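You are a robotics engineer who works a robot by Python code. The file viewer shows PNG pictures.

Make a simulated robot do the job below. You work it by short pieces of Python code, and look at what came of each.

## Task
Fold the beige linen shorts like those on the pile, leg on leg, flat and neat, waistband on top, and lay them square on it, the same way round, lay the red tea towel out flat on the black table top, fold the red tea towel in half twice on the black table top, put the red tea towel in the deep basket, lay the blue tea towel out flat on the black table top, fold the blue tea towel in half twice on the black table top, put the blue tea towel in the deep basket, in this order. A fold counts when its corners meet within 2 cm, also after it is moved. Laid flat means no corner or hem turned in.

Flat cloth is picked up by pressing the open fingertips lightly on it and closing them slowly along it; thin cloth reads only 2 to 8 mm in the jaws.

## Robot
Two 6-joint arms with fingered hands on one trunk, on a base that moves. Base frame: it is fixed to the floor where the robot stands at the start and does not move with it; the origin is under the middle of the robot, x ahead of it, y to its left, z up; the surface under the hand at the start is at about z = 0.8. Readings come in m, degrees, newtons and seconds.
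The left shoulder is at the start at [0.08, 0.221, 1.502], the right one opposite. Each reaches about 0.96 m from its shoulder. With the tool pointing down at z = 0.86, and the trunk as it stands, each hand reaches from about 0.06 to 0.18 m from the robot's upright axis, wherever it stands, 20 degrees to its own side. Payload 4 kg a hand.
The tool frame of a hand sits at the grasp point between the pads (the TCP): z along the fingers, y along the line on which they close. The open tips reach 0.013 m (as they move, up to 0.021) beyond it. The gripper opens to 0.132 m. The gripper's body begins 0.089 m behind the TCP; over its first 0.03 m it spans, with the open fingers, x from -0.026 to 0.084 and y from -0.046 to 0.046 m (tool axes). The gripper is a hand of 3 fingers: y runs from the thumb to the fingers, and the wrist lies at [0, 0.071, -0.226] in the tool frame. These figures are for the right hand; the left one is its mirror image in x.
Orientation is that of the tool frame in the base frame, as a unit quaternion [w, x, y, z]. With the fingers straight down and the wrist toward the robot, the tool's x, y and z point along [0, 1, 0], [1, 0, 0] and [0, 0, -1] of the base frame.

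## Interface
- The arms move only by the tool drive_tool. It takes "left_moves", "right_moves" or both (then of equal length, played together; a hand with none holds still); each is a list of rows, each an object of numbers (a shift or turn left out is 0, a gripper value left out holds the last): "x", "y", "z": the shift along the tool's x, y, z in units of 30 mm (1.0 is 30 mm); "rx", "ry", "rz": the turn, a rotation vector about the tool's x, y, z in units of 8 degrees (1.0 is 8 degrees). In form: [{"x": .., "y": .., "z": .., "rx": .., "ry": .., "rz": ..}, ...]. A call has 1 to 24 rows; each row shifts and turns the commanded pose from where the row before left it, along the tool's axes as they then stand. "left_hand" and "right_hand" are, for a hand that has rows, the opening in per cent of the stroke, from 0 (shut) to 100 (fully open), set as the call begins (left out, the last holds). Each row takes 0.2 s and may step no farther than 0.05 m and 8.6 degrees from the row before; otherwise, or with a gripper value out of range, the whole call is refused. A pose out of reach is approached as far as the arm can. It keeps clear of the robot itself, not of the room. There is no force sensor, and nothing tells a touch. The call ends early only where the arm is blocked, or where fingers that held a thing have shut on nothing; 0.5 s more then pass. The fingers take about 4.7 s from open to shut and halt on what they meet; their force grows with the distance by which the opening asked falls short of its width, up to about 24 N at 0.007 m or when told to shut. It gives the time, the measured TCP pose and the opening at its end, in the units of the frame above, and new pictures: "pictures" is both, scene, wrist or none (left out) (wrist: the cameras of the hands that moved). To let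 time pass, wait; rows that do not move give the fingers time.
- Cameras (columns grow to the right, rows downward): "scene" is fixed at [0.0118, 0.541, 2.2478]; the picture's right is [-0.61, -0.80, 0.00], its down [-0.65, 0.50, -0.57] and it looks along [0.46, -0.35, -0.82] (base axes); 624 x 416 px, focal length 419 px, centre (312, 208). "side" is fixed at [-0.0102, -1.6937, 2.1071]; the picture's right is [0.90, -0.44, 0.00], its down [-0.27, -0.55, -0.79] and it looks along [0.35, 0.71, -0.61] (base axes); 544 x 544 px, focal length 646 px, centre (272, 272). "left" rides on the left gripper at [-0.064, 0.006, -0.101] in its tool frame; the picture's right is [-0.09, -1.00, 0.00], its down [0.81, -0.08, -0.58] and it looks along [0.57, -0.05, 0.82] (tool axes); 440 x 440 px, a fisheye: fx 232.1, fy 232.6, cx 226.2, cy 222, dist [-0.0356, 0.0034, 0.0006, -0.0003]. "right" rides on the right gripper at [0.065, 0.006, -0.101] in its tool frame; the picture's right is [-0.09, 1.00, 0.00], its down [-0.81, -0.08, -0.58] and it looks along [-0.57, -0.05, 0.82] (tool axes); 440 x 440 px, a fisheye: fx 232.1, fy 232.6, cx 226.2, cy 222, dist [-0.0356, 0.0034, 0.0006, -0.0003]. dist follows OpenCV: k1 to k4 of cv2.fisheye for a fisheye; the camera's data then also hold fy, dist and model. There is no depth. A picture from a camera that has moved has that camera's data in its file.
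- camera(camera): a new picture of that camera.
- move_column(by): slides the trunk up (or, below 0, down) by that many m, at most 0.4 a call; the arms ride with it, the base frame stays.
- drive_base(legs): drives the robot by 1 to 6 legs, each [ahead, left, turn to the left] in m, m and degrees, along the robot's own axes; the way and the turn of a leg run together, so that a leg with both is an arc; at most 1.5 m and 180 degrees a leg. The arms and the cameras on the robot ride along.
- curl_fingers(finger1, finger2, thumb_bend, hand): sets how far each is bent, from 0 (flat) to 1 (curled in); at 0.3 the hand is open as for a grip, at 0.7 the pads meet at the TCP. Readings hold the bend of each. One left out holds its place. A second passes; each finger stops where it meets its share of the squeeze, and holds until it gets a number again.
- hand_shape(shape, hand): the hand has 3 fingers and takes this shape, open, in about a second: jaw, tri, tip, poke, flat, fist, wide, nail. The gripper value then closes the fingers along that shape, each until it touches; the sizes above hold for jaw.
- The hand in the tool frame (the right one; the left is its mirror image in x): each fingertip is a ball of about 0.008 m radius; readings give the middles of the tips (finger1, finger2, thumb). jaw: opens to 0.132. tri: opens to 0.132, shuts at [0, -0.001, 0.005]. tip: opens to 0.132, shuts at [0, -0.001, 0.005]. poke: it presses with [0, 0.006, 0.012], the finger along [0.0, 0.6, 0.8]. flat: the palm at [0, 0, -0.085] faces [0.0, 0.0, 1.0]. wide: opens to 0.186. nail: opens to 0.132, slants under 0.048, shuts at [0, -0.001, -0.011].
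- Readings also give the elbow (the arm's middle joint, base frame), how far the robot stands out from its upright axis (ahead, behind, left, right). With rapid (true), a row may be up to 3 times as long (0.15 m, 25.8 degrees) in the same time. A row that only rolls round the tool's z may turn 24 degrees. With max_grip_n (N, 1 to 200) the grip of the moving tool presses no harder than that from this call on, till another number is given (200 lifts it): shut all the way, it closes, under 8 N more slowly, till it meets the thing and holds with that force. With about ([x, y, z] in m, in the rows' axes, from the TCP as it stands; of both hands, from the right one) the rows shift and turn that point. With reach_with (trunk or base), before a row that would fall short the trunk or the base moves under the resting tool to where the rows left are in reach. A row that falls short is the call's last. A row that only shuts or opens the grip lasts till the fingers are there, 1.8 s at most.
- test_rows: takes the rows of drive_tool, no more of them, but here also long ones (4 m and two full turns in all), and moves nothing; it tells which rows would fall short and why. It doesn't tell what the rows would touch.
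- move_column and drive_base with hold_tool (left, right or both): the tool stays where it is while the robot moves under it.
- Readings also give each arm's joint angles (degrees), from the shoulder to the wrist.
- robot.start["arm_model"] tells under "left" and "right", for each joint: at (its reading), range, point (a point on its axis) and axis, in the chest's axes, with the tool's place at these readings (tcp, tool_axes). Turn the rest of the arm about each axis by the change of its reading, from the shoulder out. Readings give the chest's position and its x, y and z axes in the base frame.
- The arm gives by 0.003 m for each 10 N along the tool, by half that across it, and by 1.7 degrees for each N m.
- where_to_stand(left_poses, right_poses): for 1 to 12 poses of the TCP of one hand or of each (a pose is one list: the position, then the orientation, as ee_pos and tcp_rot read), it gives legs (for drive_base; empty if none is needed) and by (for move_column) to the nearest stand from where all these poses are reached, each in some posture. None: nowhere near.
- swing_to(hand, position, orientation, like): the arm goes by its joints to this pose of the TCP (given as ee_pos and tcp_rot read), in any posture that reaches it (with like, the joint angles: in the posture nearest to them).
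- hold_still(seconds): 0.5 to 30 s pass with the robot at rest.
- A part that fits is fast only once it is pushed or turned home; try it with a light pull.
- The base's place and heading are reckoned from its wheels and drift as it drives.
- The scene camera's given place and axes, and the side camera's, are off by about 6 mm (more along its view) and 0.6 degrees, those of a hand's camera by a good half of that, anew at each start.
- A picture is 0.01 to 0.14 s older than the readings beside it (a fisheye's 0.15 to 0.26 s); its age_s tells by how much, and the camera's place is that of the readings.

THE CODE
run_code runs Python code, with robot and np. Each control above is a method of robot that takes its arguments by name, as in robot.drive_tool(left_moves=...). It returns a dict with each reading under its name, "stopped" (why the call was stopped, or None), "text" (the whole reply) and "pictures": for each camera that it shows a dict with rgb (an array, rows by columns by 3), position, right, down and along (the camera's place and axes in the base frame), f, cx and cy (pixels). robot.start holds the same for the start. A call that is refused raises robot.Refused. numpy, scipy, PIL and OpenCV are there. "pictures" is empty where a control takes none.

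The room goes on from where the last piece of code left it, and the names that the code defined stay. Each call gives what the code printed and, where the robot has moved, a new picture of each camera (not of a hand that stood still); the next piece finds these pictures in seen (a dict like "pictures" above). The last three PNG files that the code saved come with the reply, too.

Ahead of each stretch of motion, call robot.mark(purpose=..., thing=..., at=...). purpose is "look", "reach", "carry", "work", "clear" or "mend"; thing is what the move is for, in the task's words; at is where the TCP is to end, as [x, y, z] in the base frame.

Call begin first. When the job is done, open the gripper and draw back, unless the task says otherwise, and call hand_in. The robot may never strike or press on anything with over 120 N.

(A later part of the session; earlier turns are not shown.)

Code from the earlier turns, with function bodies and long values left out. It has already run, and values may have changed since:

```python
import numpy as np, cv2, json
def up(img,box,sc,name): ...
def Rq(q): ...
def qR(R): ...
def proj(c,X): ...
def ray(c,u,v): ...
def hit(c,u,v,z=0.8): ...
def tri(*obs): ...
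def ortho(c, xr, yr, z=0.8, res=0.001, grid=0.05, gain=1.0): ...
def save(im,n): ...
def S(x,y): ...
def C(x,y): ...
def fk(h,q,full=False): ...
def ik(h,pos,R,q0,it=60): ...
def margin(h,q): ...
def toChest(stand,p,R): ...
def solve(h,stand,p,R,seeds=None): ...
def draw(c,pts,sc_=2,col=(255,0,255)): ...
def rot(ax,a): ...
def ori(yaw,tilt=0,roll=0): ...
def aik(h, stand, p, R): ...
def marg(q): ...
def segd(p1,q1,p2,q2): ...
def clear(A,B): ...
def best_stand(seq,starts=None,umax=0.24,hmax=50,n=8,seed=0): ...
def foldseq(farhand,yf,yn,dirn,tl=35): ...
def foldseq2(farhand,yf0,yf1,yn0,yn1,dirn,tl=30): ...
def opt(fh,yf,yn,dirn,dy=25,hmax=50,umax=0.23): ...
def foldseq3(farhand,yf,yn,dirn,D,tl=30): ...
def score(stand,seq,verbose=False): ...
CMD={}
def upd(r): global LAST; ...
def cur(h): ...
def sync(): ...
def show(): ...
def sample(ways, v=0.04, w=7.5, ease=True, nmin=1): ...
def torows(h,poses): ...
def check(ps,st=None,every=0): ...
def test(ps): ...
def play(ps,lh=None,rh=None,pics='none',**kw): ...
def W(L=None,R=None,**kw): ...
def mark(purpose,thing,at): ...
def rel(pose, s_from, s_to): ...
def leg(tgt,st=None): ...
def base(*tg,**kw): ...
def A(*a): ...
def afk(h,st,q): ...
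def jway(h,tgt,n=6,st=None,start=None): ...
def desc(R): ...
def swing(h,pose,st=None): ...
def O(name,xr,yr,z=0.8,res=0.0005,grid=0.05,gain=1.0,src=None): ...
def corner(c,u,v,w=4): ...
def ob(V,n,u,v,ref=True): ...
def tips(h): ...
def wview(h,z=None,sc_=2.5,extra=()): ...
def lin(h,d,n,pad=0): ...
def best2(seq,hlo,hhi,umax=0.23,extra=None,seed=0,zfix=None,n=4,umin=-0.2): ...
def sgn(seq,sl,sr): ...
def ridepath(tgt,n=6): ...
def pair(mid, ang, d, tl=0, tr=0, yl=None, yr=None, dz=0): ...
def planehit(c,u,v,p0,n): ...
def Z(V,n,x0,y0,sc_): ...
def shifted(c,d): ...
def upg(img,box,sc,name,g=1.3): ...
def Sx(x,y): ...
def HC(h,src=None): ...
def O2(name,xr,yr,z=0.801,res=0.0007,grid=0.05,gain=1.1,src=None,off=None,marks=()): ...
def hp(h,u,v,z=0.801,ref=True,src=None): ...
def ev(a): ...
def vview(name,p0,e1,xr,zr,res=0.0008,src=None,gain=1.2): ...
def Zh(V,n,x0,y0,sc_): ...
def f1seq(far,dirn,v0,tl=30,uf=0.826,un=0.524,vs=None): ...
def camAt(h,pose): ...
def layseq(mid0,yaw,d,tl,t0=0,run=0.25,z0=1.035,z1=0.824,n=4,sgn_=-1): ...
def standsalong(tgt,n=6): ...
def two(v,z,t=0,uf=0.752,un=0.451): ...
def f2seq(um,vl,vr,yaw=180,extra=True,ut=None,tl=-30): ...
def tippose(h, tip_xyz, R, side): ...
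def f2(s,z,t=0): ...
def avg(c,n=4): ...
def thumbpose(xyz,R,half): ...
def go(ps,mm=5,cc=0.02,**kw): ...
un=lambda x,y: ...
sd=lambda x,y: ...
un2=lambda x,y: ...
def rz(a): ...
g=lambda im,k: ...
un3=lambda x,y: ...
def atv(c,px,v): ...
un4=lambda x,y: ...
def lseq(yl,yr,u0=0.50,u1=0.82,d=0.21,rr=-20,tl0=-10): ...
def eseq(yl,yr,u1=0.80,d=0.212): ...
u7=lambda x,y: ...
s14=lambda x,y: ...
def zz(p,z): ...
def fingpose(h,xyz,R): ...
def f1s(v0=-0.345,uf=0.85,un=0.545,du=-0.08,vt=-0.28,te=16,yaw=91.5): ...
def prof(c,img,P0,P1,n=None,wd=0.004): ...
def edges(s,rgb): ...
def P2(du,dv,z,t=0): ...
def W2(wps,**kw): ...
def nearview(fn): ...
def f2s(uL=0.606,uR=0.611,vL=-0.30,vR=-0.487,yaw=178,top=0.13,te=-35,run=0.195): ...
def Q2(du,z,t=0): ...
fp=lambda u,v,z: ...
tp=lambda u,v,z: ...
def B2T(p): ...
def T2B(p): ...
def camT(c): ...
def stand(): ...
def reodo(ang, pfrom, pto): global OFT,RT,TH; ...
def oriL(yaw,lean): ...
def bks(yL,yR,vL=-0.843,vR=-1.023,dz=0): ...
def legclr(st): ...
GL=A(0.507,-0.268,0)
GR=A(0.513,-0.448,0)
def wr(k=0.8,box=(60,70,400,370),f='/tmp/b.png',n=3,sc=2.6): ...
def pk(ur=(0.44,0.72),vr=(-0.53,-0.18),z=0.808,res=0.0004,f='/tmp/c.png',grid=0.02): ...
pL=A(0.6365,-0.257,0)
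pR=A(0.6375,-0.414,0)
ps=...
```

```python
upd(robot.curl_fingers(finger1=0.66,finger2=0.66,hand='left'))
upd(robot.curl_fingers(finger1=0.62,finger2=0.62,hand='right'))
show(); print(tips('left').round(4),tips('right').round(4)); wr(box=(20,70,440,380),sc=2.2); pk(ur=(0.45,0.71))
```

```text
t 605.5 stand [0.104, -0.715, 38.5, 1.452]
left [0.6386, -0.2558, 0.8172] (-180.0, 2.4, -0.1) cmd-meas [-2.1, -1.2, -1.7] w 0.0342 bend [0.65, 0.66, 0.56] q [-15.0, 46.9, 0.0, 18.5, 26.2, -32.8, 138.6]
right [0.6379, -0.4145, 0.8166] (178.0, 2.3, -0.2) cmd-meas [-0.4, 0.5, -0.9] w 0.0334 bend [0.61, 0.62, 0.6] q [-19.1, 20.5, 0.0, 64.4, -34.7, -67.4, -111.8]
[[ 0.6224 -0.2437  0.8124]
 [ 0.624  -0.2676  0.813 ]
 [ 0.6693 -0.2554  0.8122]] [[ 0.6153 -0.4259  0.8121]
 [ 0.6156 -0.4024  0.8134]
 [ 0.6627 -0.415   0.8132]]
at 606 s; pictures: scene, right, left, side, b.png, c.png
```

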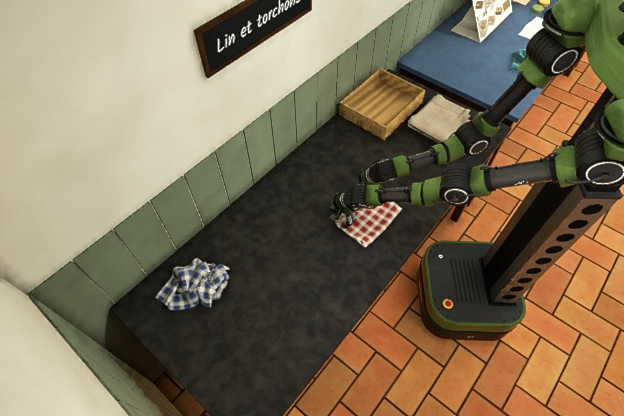

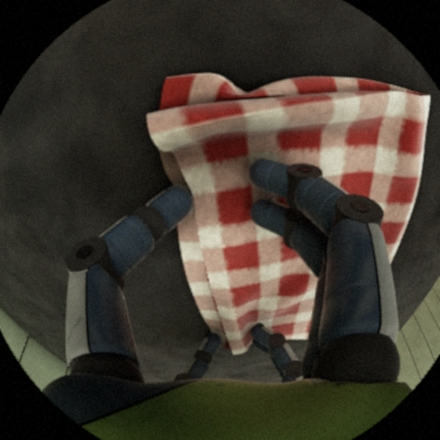

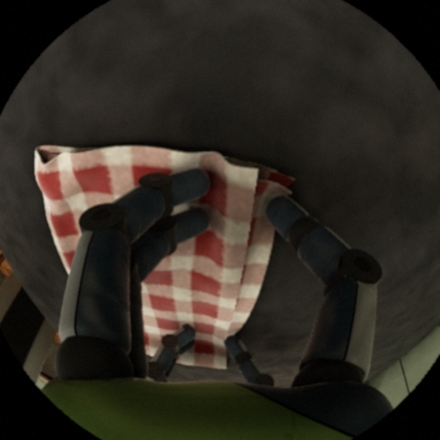

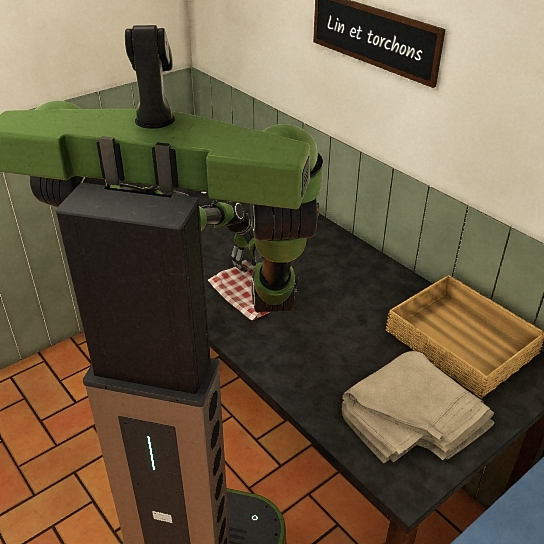

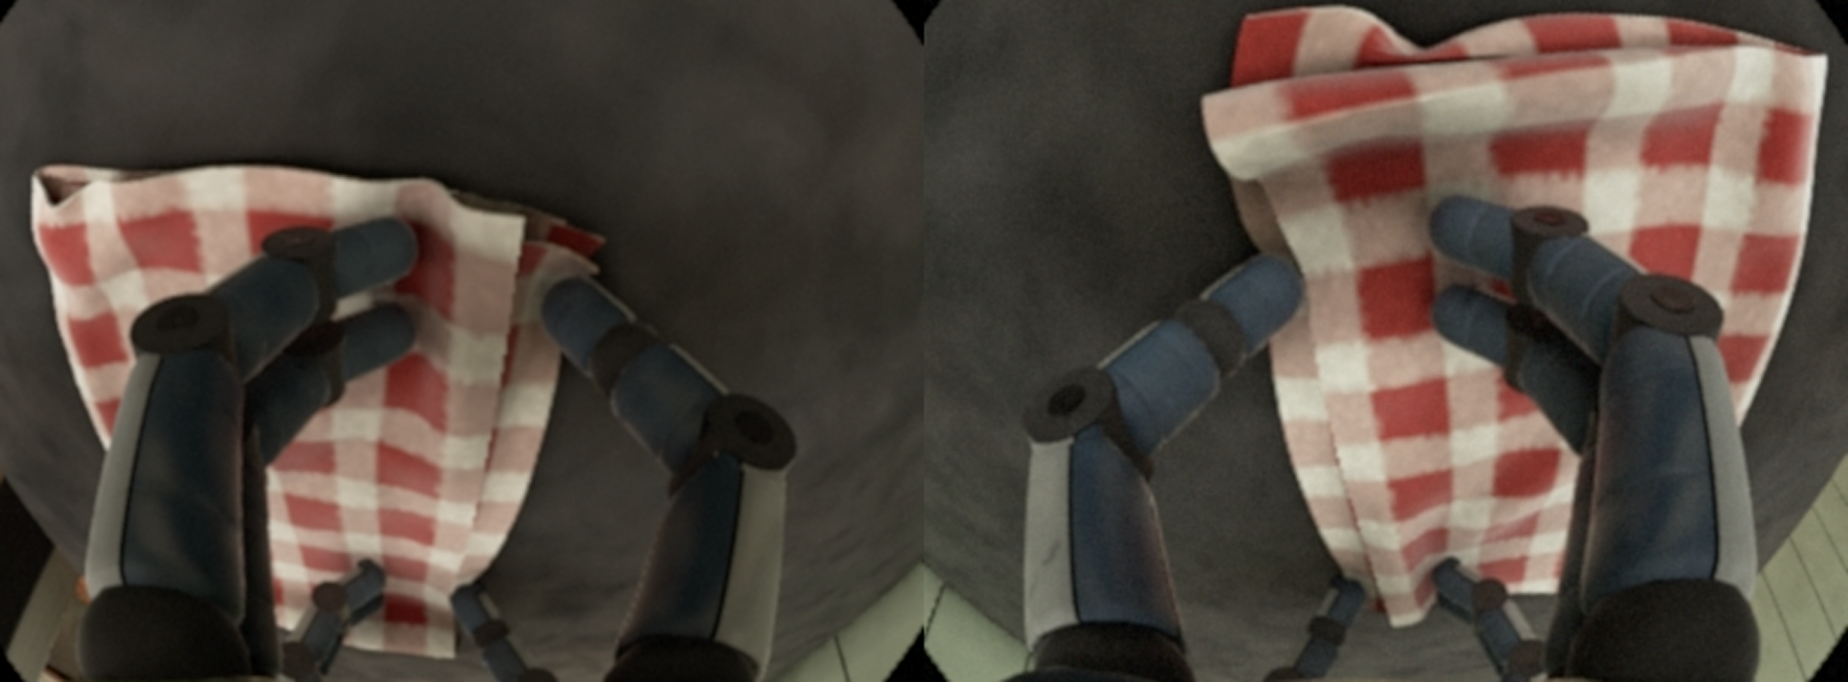

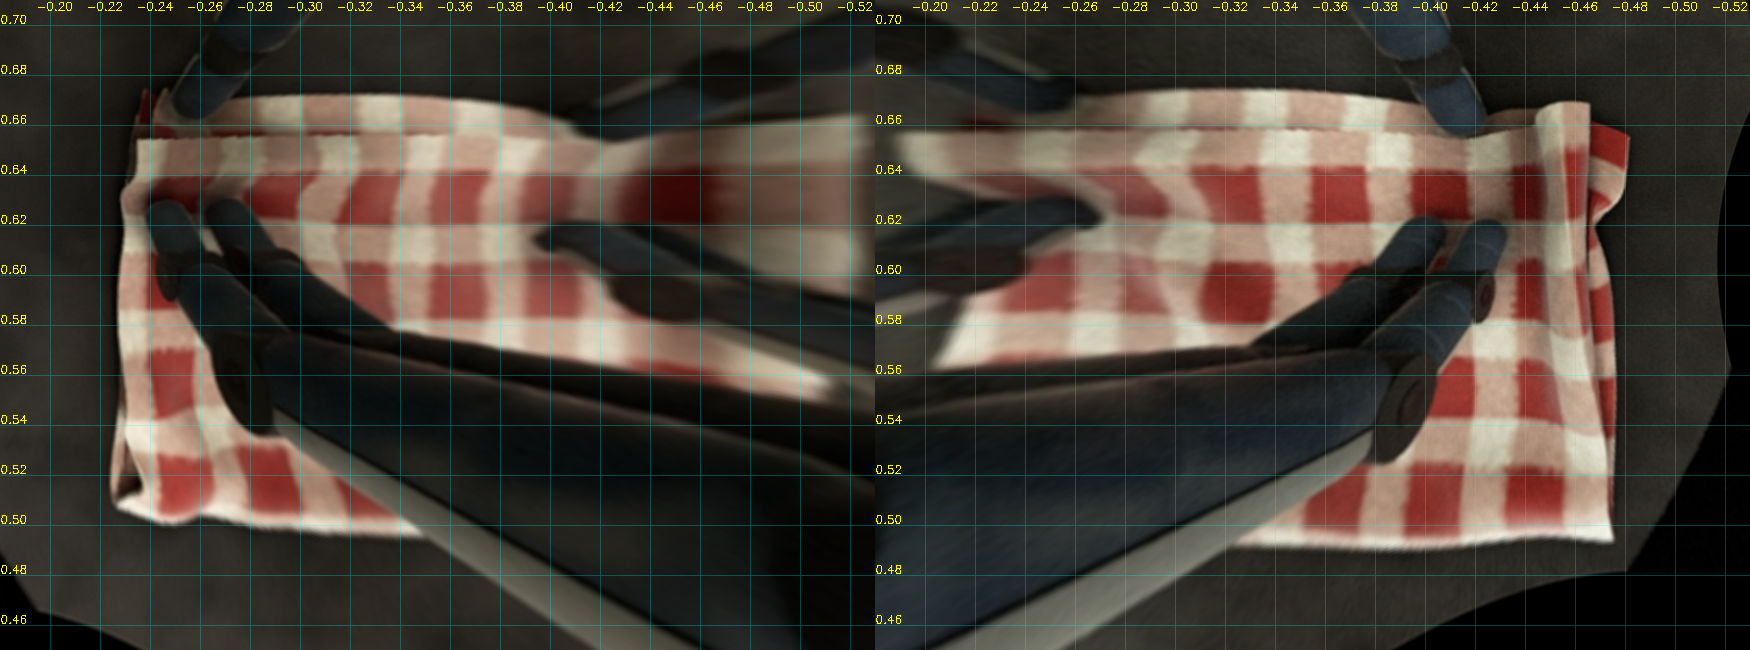

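```python
ps=W2([((zz(pL,0.835)-A(0.002,0,0),ori(180,2.3)),(zz(pR,0.835),ori(178,2.3)))],v=0.01)
go(ps)
ps=W2([((A(0.60,-0.257,0.858),ori(180)),(A(0.60,-0.42,0.858),ori(179))),((A(0.54,-0.257,0.858),ori(180)),(A(0.535,-0.425,0.858),ori(180)))],v=0.025)
go(ps,lh=38,rh=38); show(); wr(box=(20,70,440,380),sc=2.2); pk(ur=(0.45,0.71))
```

```text
rows 4 margin (10.4, 'left', 0, [-15.0, 44.0, 24.0, 24.0, -35.0, 141.0]) clear (0.025, 1) jump 6 minj4 24
rows 6 margin (24.7, 'left', 1, [-14.0, 30.0, 55.0, 20.0, -50.0, 147.0]) clear (0.026, 0) jump 12 minj4 43
t 609.8 stand [0.104, -0.715, 38.5, 1.452]
left [0.5395, -0.257, 0.8578] (-180.0, -0.1, -0.1) cmd-meas [0.5, 0.0, 0.2] w 0.0494 bend [0.55, 0.55, 0.55] q [-10.2, 18.1, 0.0, 74.4, 21.0, -57.6, 146.0]
right [0.5355, -0.4253, 0.8583] (179.8, -0.0, -0.2) cmd-meas [-0.5, 0.3, -0.3] w 0.0486 bend [0.55, 0.55, 0.56] q [-30.5, 9.2, 0.0, 86.6, -37.4, -81.0, -109.8]
at 610 s; pictures: scene, right, left, side, b.png, c.png
```

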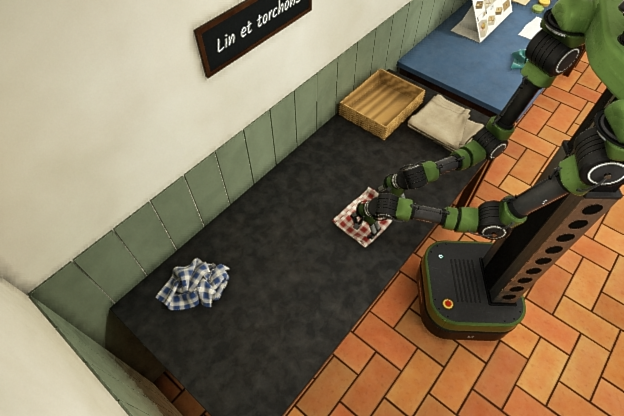

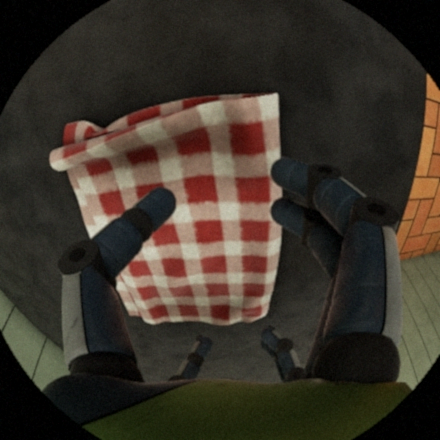

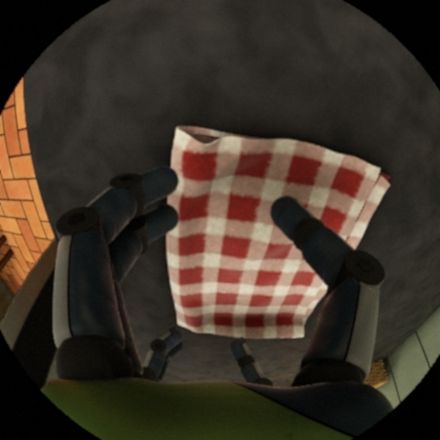

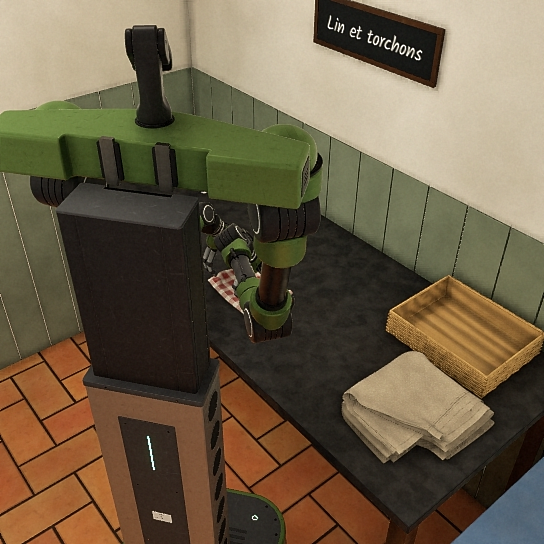

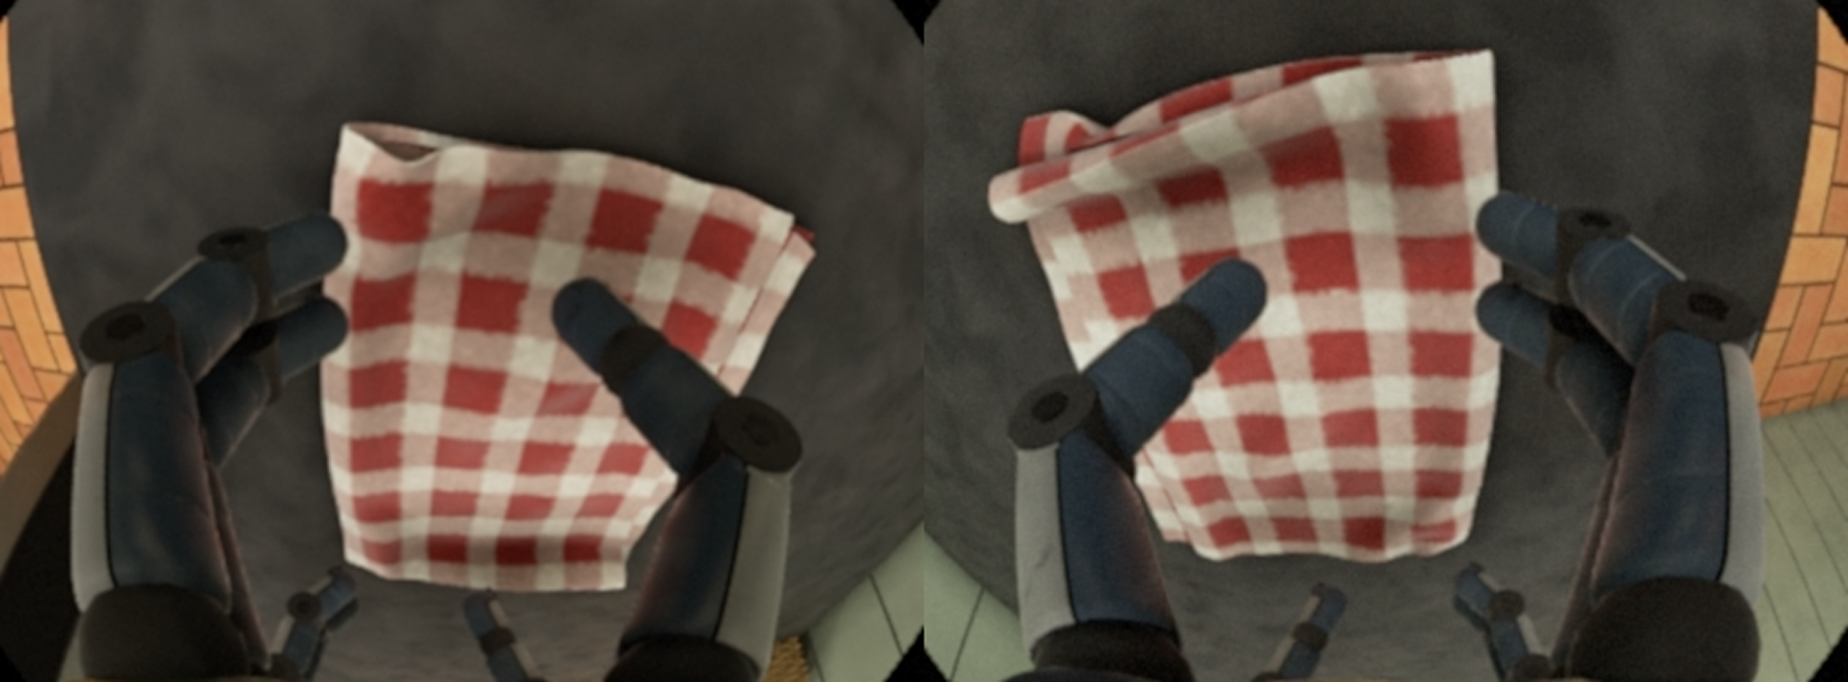

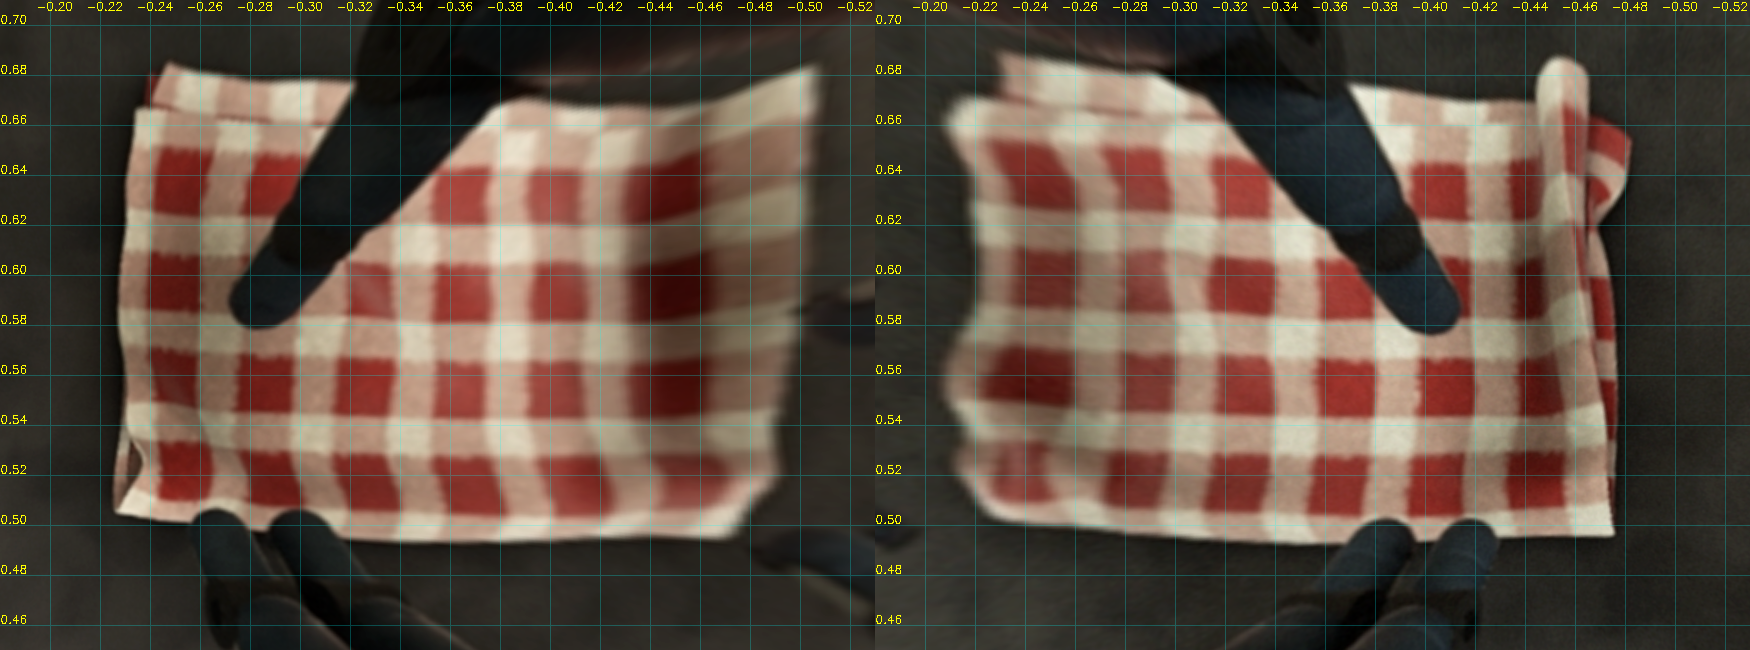

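```python
pL=A(0.5425,-0.253,0); pR=A(0.536,-0.425,0)
ps=W2([((zz(pL,0.832),ori(179)),(zz(pR,0.832),ori(180))),((zz(pL,0.8150),ori(179)),(zz(pR,0.8152),ori(180)))],v=0.01,w=6)
go(ps); show(); print(tips('left').round(4),tips('right').round(4))
upd(robot.curl_fingers(thumb_bend=0.43,hand='left'))
show(); print(tips('left').round(4),tips('right').round(4)); wr(box=(20,50,440,380),sc=2.2); pk(ur=(0.45,0.71))
```

```text
rows 6 margin (26.5, 'left', 0, [-10.0, 18.0, 73.0, 21.0, -57.0, 146.0]) clear (0.027, 0) jump 2 minj4 64
t 611.4 stand [0.104, -0.715, 38.5, 1.452]
left [0.5424, -0.253, 0.8172] (179.3, -0.1, -0.1) cmd-meas [0.1, 0.0, -2.2] w 0.0494 bend [0.55, 0.55, 0.55] q [-9.8, 20.0, 0.0, 64.6, 23.8, -50.7, 141.2]
right [0.5361, -0.4251, 0.8171] (179.8, -0.0, -0.2) cmd-meas [-0.1, 0.1, -1.9] w 0.0486 bend [0.55, 0.55, 0.56] q [-30.4, 9.9, 0.0, 78.8, -38.3, -75.3, -105.4]
[[ 0.5093 -0.2403  0.8108]
 [ 0.5088 -0.2642  0.8114]
 [ 0.5762 -0.2541  0.8132]] [[ 0.5037 -0.4372  0.8122]
 [ 0.5031 -0.4129  0.8108]
 [ 0.5702 -0.4245  0.8127]]
t 612.4 stand [0.104, -0.715, 38.5, 1.452]
left [0.5421, -0.253, 0.8164] (179.3, -0.2, -0.1) cmd-meas [0.4, 0.0, -1.4] w 0.0712 bend [0.55, 0.55, 0.43] q [-9.8, 20.0, 0.0, 64.6, 24.0, -50.6, 141.0]
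right [0.5365, -0.4244, 0.817] (179.8, 0.1, -0.3) cmd-meas [-0.5, -0.6, -1.8] w 0.0514 bend [0.55, 0.55, 0.54] q [-30.3, 10.0, 0.0, 78.6, -38.2, -75.2, -105.5]
[[ 0.509  -0.2403  0.8099]
 [ 0.5085 -0.2642  0.8105]
 [ 0.5948 -0.2532  0.812 ]] [[ 0.5041 -0.4364  0.8121]
 [ 0.5035 -0.4121  0.8109]
 [ 0.5716 -0.4246  0.8124]]
at 613 s; pictures: scene, right, left, side, b.png, c.png
```

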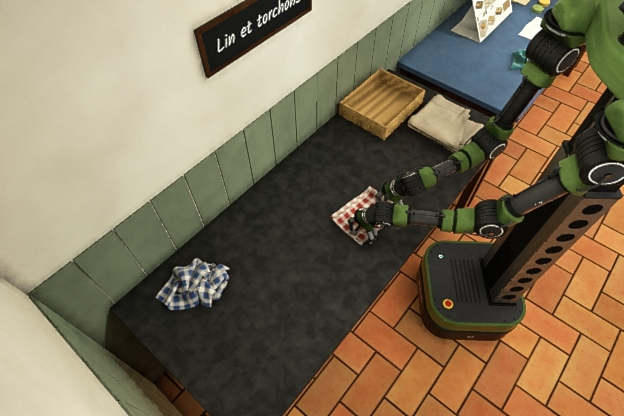

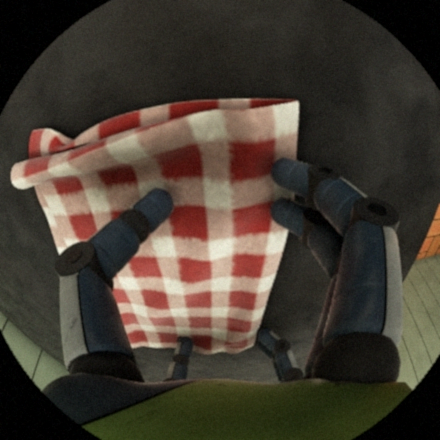

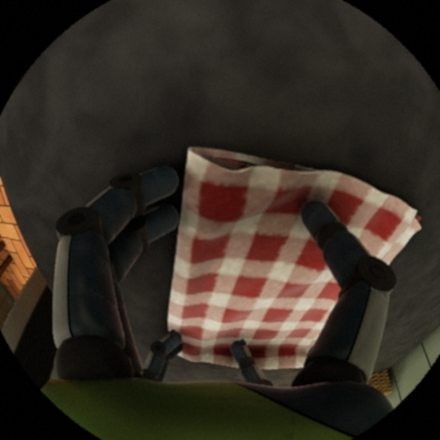

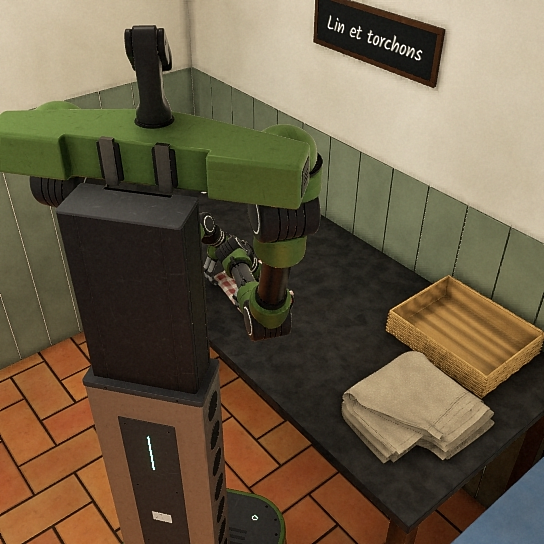

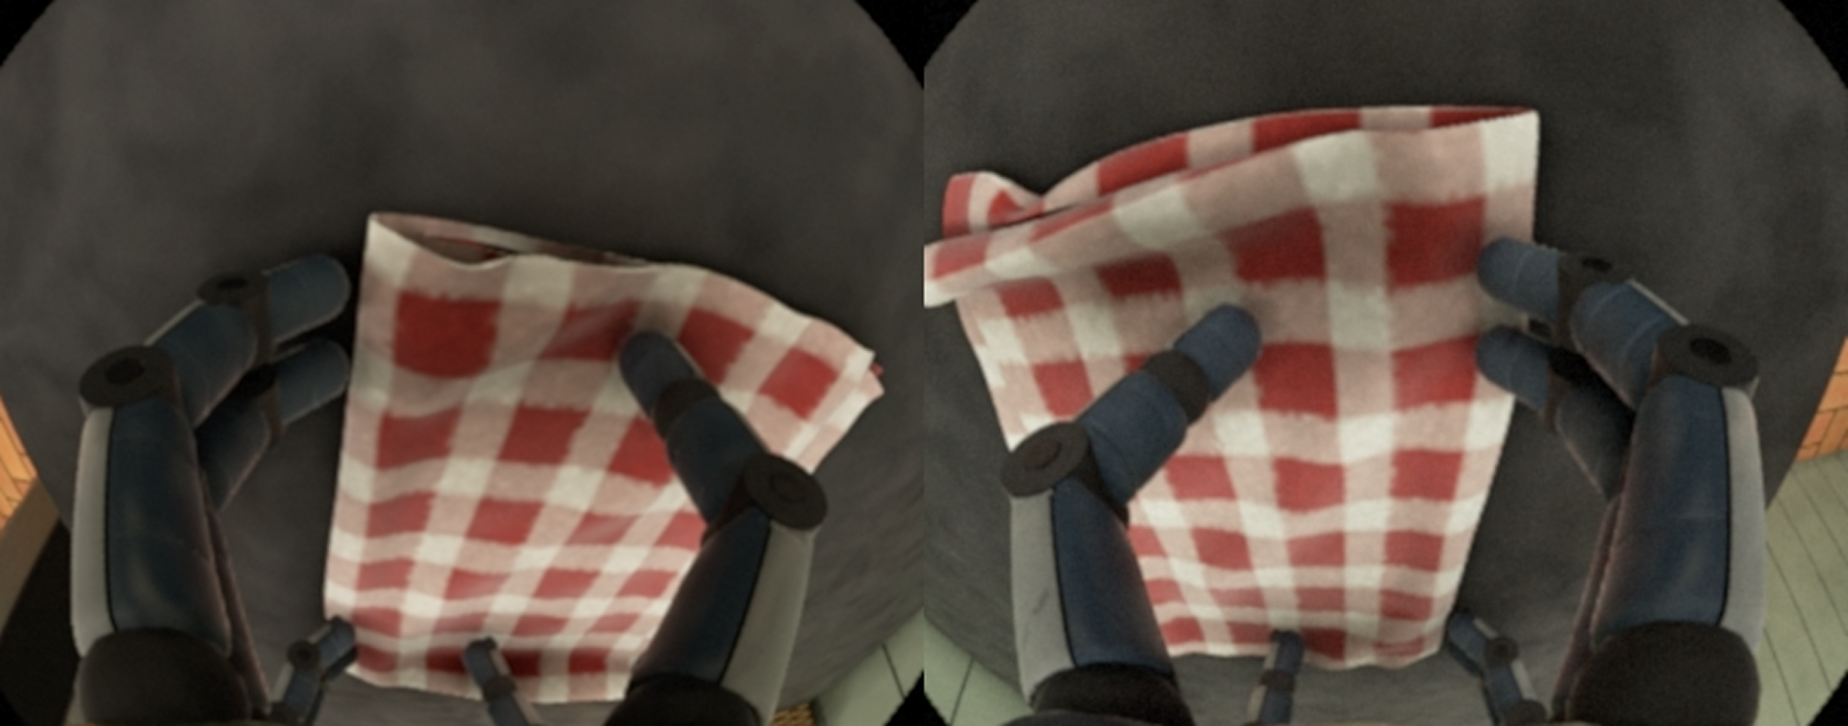

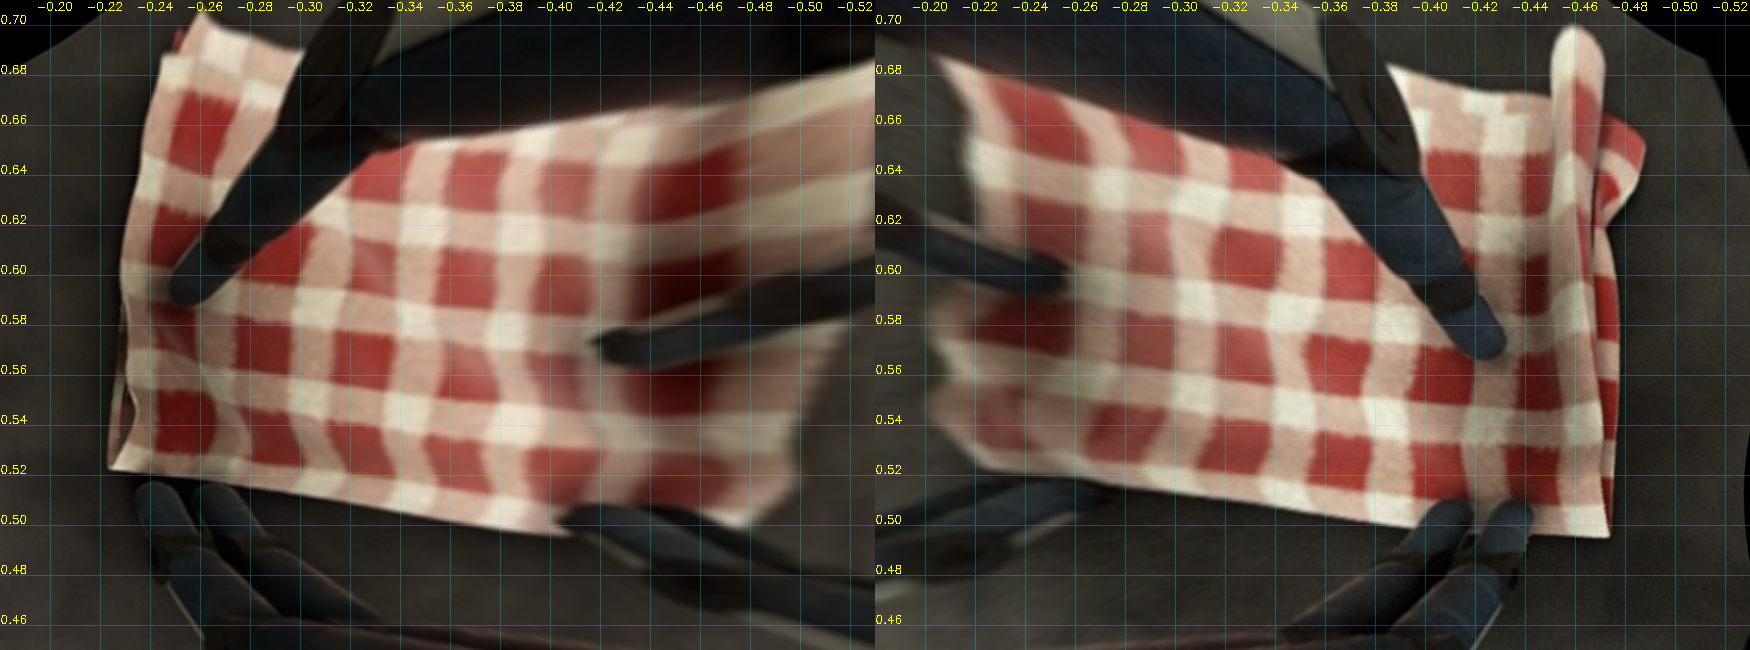

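```python
ps={'left':lin('left',(0,0,0.0032),2,1)}
go(ps); show(); print(tips('left').round(4)); avg('left',4); L_a=dict(seen['left']); ia=O2('left',(0.49,0.73),(-0.36,-0.19),z=0.808,res=0.0003,grid=0.01)
upd(robot.curl_fingers(thumb_bend=0.36,hand='left'))
print(tips('left').round(4)); avg('left',4); ib=O2('left',(0.49,0.73),(-0.36,-0.19),z=0.808,res=0.0003,grid=0.01)
save(np.hstack([ia,ib]),'/tmp/a.png')
```

```text
rows 3 margin (31.0, 'left', 2, [-10.0, 20.0, 65.0, 24.0, -51.0, 141.0]) clear (0.031, 2) jump 0 minj4 64
t 613.6 stand [0.104, -0.715, 38.5, 1.452]
left [0.5427, -0.2531, 0.8181] (179.3, -0.0, -0.2) cmd-meas [-0.2, 0.1, 0.1] w 0.0718 bend [0.55, 0.55, 0.43] q [-9.9, 20.0, 0.0, 64.9, 23.6, -51.0, 141.4]
right [0.5367, -0.4243, 0.8169] (179.8, 0.1, -0.2) cmd-meas [-0.7, -0.7, -1.7] w 0.0504 bend [0.55, 0.55, 0.55] q [-30.3, 10.0, 0.0, 78.7, -38.2, -75.3, -105.5]
[[ 0.5096 -0.2404  0.8117]
 [ 0.5091 -0.2642  0.8124]
 [ 0.5954 -0.2532  0.8135]]
[[ 0.5091 -0.2403  0.812 ]
 [ 0.5086 -0.2642  0.8127]
 [ 0.6066 -0.2546  0.8145]]
at 615 s; pictures: scene, left, side, a.png
```

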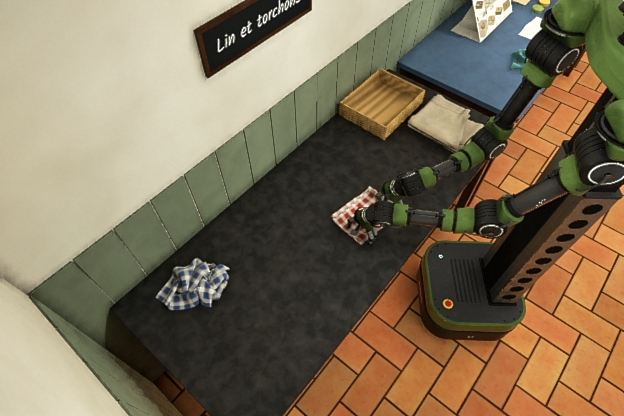

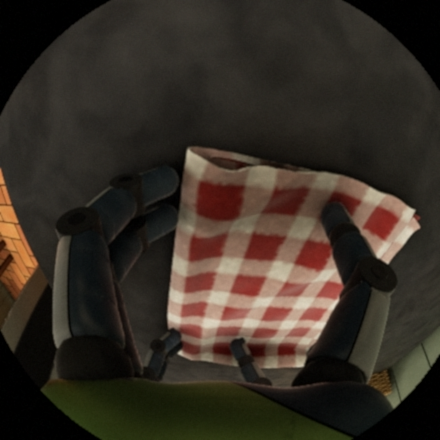

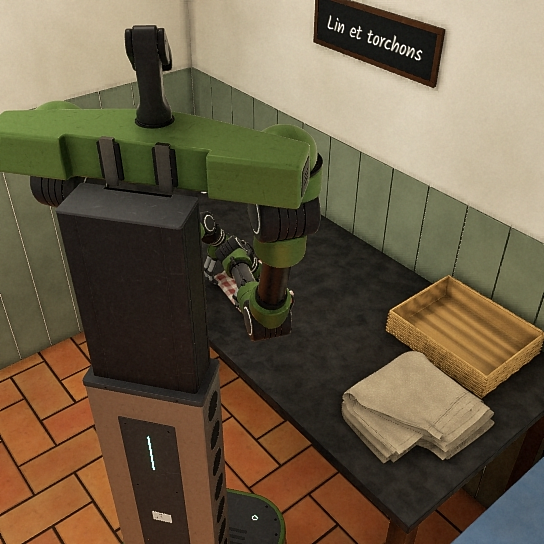

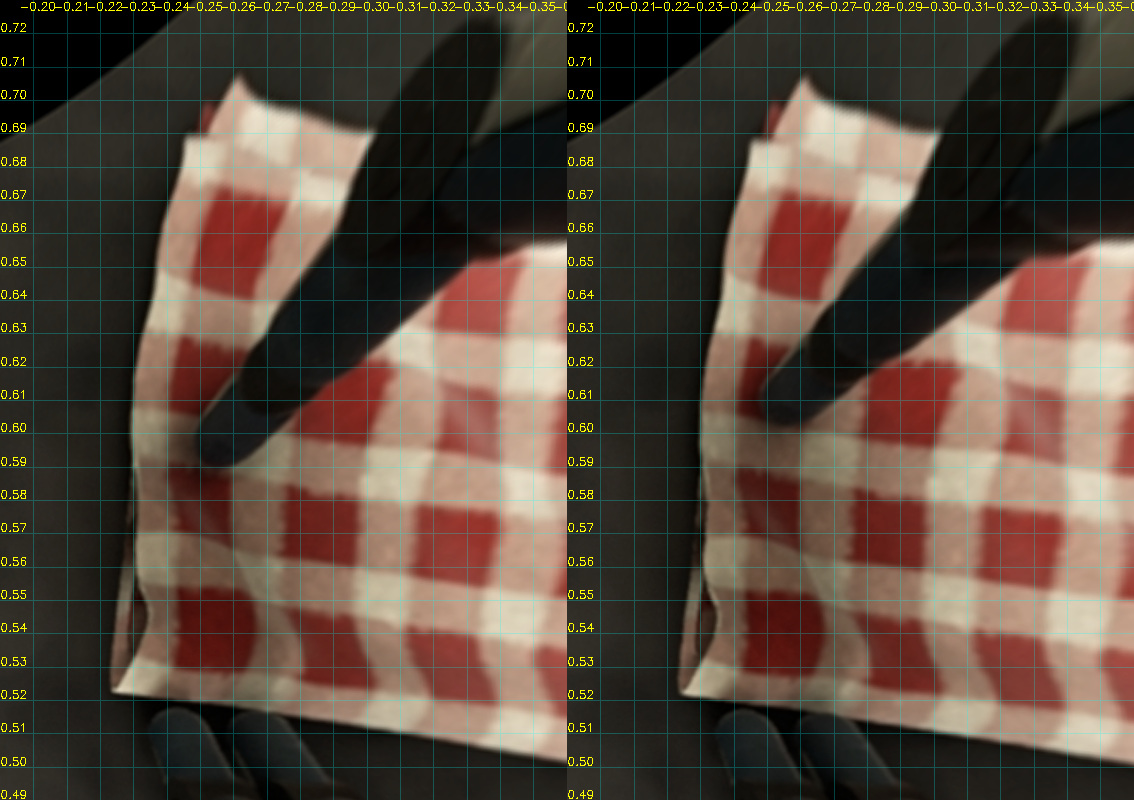

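```python
pL=A(0.5635,-0.257,0)
ps=W(L=[(A(0.5425,-0.253,0.832),ori(178)),(A(0.555,-0.255,0.838),ori(175)),(zz(pL,0.830),ori(173)),(zz(pL,0.8142),ori(173,-0.5))],v=0.009)
go(ps,lh=38); show(); print(tips('left').round(4)); avg('left',4); ia=O2('left',(0.49,0.73),(-0.36,-0.19),z=0.808,res=0.0003,grid=0.01)
save(ia,'/tmp/a.png')
```

```text
rows 8 margin (30.9, 'left', 0, [-10.0, 20.0, 66.0, 24.0, -52.0, 141.0]) clear (0.026, 7) jump 3 minj4 58
t 616.8 stand [0.104, -0.715, 38.5, 1.452]
left [0.5639, -0.2574, 0.8171] (173.3, -0.3, 0.0) cmd-meas [-0.4, 0.4, -2.9] w 0.0494 bend [0.55, 0.55, 0.55] q [-10.5, 24.0, 0.0, 58.5, 28.2, -50.9, 133.7]
right [0.5362, -0.4248, 0.8166] (179.8, -0.0, -0.3) cmd-meas [-0.2, -0.2, -1.4] w 0.0502 bend [0.55, 0.55, 0.55] q [-30.4, 9.9, 0.0, 78.6, -38.3, -75.2, -105.4]
[[ 0.5342 -0.2421  0.8121]
 [ 0.5293 -0.265   0.8112]
 [ 0.5973 -0.2615  0.8135]]
at 617 s; pictures: scene, left, side, a.png
```

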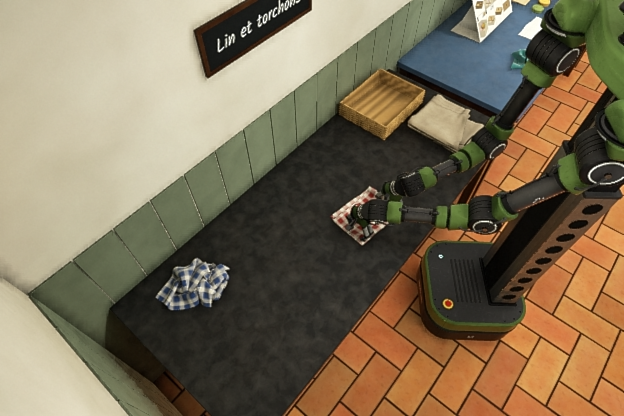

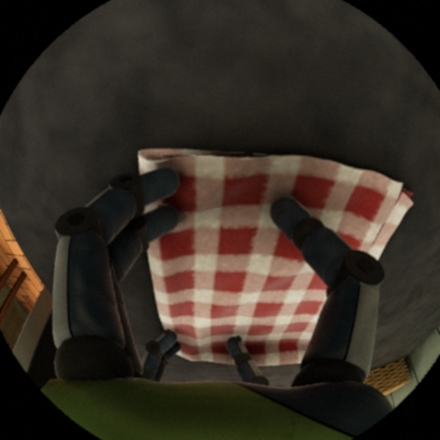

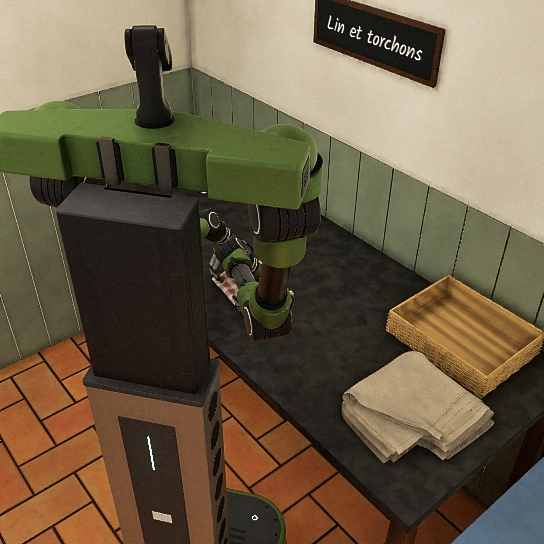

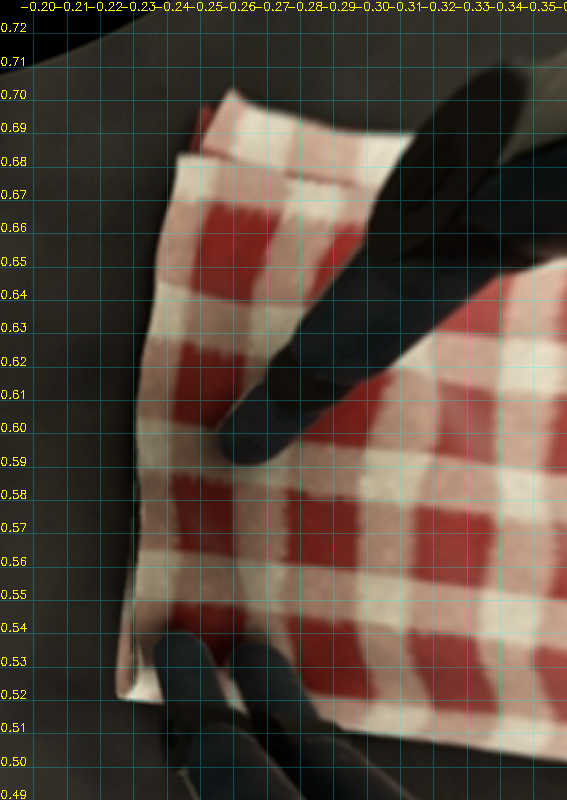

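```python
upd(robot.curl_fingers(thumb_bend=0.47,hand='left'))
print(tips('left').round(4)); avg('left',4); ib=O2('left',(0.49,0.73),(-0.36,-0.19),z=0.808,res=0.0003,grid=0.01)
save(np.hstack([ia,ib]),'/tmp/a.png')
def rigid(pose,c,ang,d): 
    Rz=rot('z',ang); return (Rz@(pose[0]-A(c[0],c[1],0))+A(c[0],c[1],0)+A(*d),Rz@pose[1])
cL,cR=CMD['left'],CMD['right']
wp=[(rigid(cL,(0.52,-0.34),7.5*k,(-0.105*k,0,0)),rigid(cR,(0.52,-0.34),7.5*k,(-0.105*k,0,0))) for k in(0.33,0.66,1)]
ps=W2(wp,v=0.015); print(check(ps,every=3)); print(wp[-1][0][0],wp[-1][1][0])
```

```text
[[ 0.5343 -0.2421  0.8119]
 [ 0.5294 -0.265   0.811 ]
 [ 0.6087 -0.2627  0.8129]]
0 {'left': [-10.0, 22.0, 60.0, 28.0, -51.0, 134.0], 'right': [-31.0, 9.0, 79.0, -38.0, -75.0, -105.0]} 0.026
3 {'left': [-8.0, 16.0, 70.0, 27.0, -54.0, 136.0], 'right': [-35.0, 7.0, 82.0, -38.0, -77.0, -104.0]} 0.026
6 {'left': [-6.0, 9.0, 78.0, 26.0, -56.0, 137.0], 'right': [-39.0, 5.0, 84.0, -38.0, -78.0, -103.0]} 0.026
9 {'left': [-4.0, 6.0, 83.0, 26.0, -57.0, 138.0], 'right': [-42.0, 4.0, 85.0, -39.0, -79.0, -103.0]} 0.026
rows 10 margin (34.3, 'left', 9, [-4.0, 6.0, 83.0, 26.0, -57.0, 138.0]) clear (0.026, 9) jump 4 minj4 60
(34.3, 0.026, np.float64(3.605042381546383))
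[ 0.44729418 -0.25203219  0.8142    ] [ 0.44195784 -0.42218439  0.8152    ]
at 618 s; pictures: scene, left, side, a.png
```

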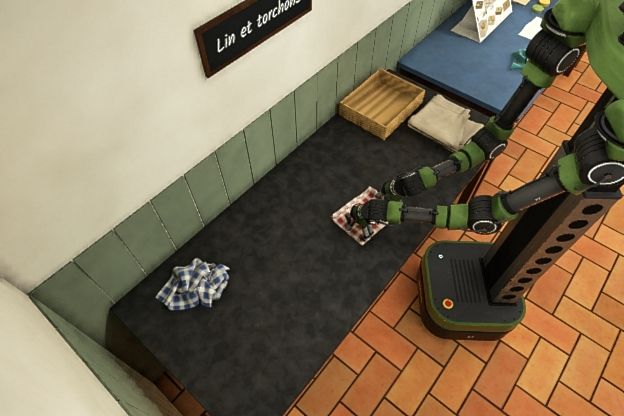

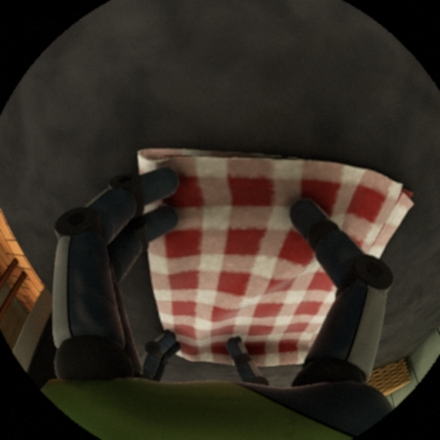

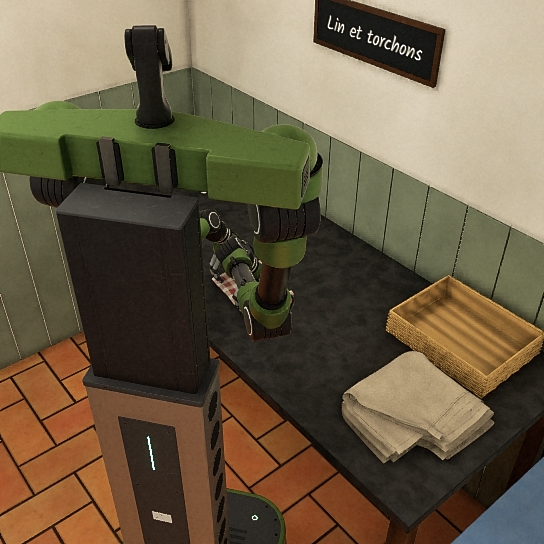

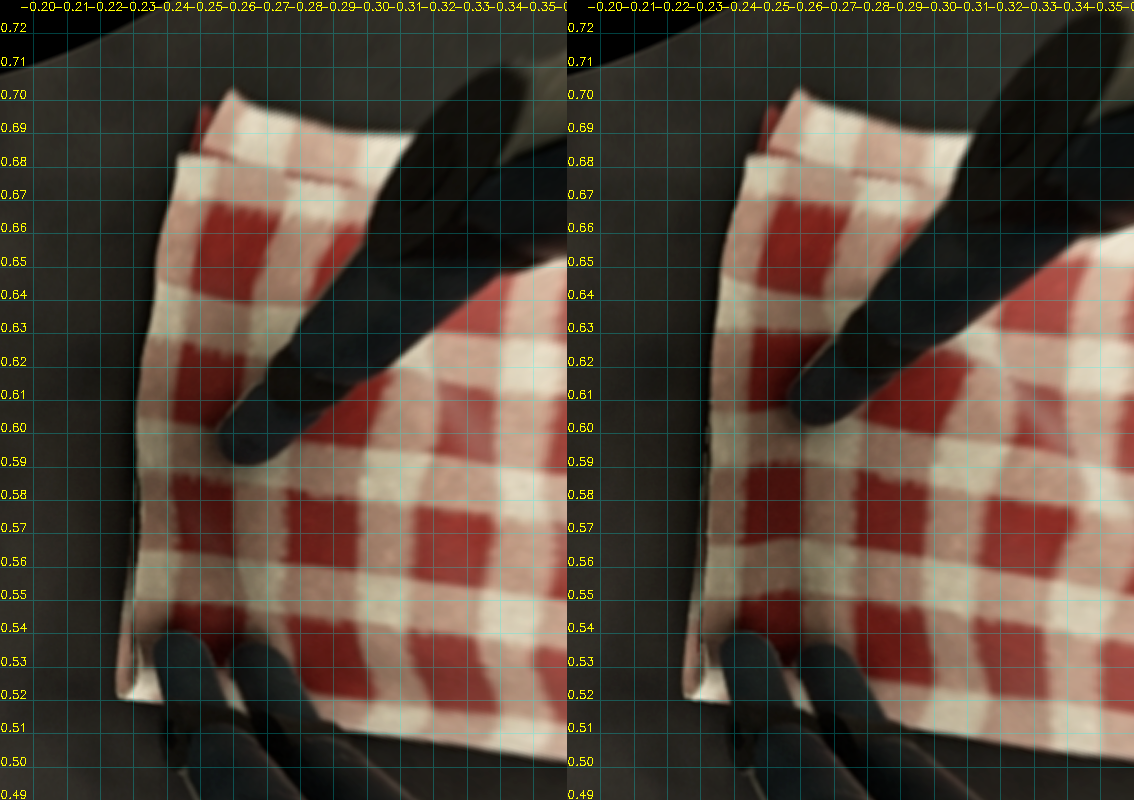

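```python
mark('carry','red tea towel: slide toward the table edge',(0.442,-0.422,0.814))
cR=(cR[0]-A(0,0,0.0012),cR[1])
wp=[(cL,cR)]+[(rigid(cL,(0.52,-0.34),7.5*k,(-0.105*k,0,0)),rigid(cR,(0.52,-0.34),7.5*k,(-0.105*k,0,0))) for k in(0.33,0.66,1)]
ps=W2(wp,v=0.012); go(ps); show(); wr(box=(20,50,440,380),sc=2.2); pk(ur=(0.34,0.62))
```

```text
rows 12 margin (34.3, 'left', 11, [-4.0, 6.0, 83.0, 26.0, -57.0, 138.0]) clear (0.026, 11) jump 3 minj4 59
t 620.7 stand [0.104, -0.715, 38.5, 1.452]
left [0.4485, -0.2521, 0.8167] (-179.5, -0.5, -0.5) cmd-meas [-1.2, 0.0, -2.5] w 0.0627 bend [0.57, 0.55, 0.48] q [-3.8, 6.2, 0.0, 83.3, 25.4, -56.7, 137.9]
right [0.4426, -0.422, 0.8163] (-172.7, 0.2, -0.1) cmd-meas [-0.7, -0.2, -2.3] w 0.0506 bend [0.55, 0.55, 0.55] q [-42.1, 5.1, 0.0, 84.6, -38.7, -78.8, -103.0]
at 621 s; pictures: scene, right, left, side, b.png, c.png
```

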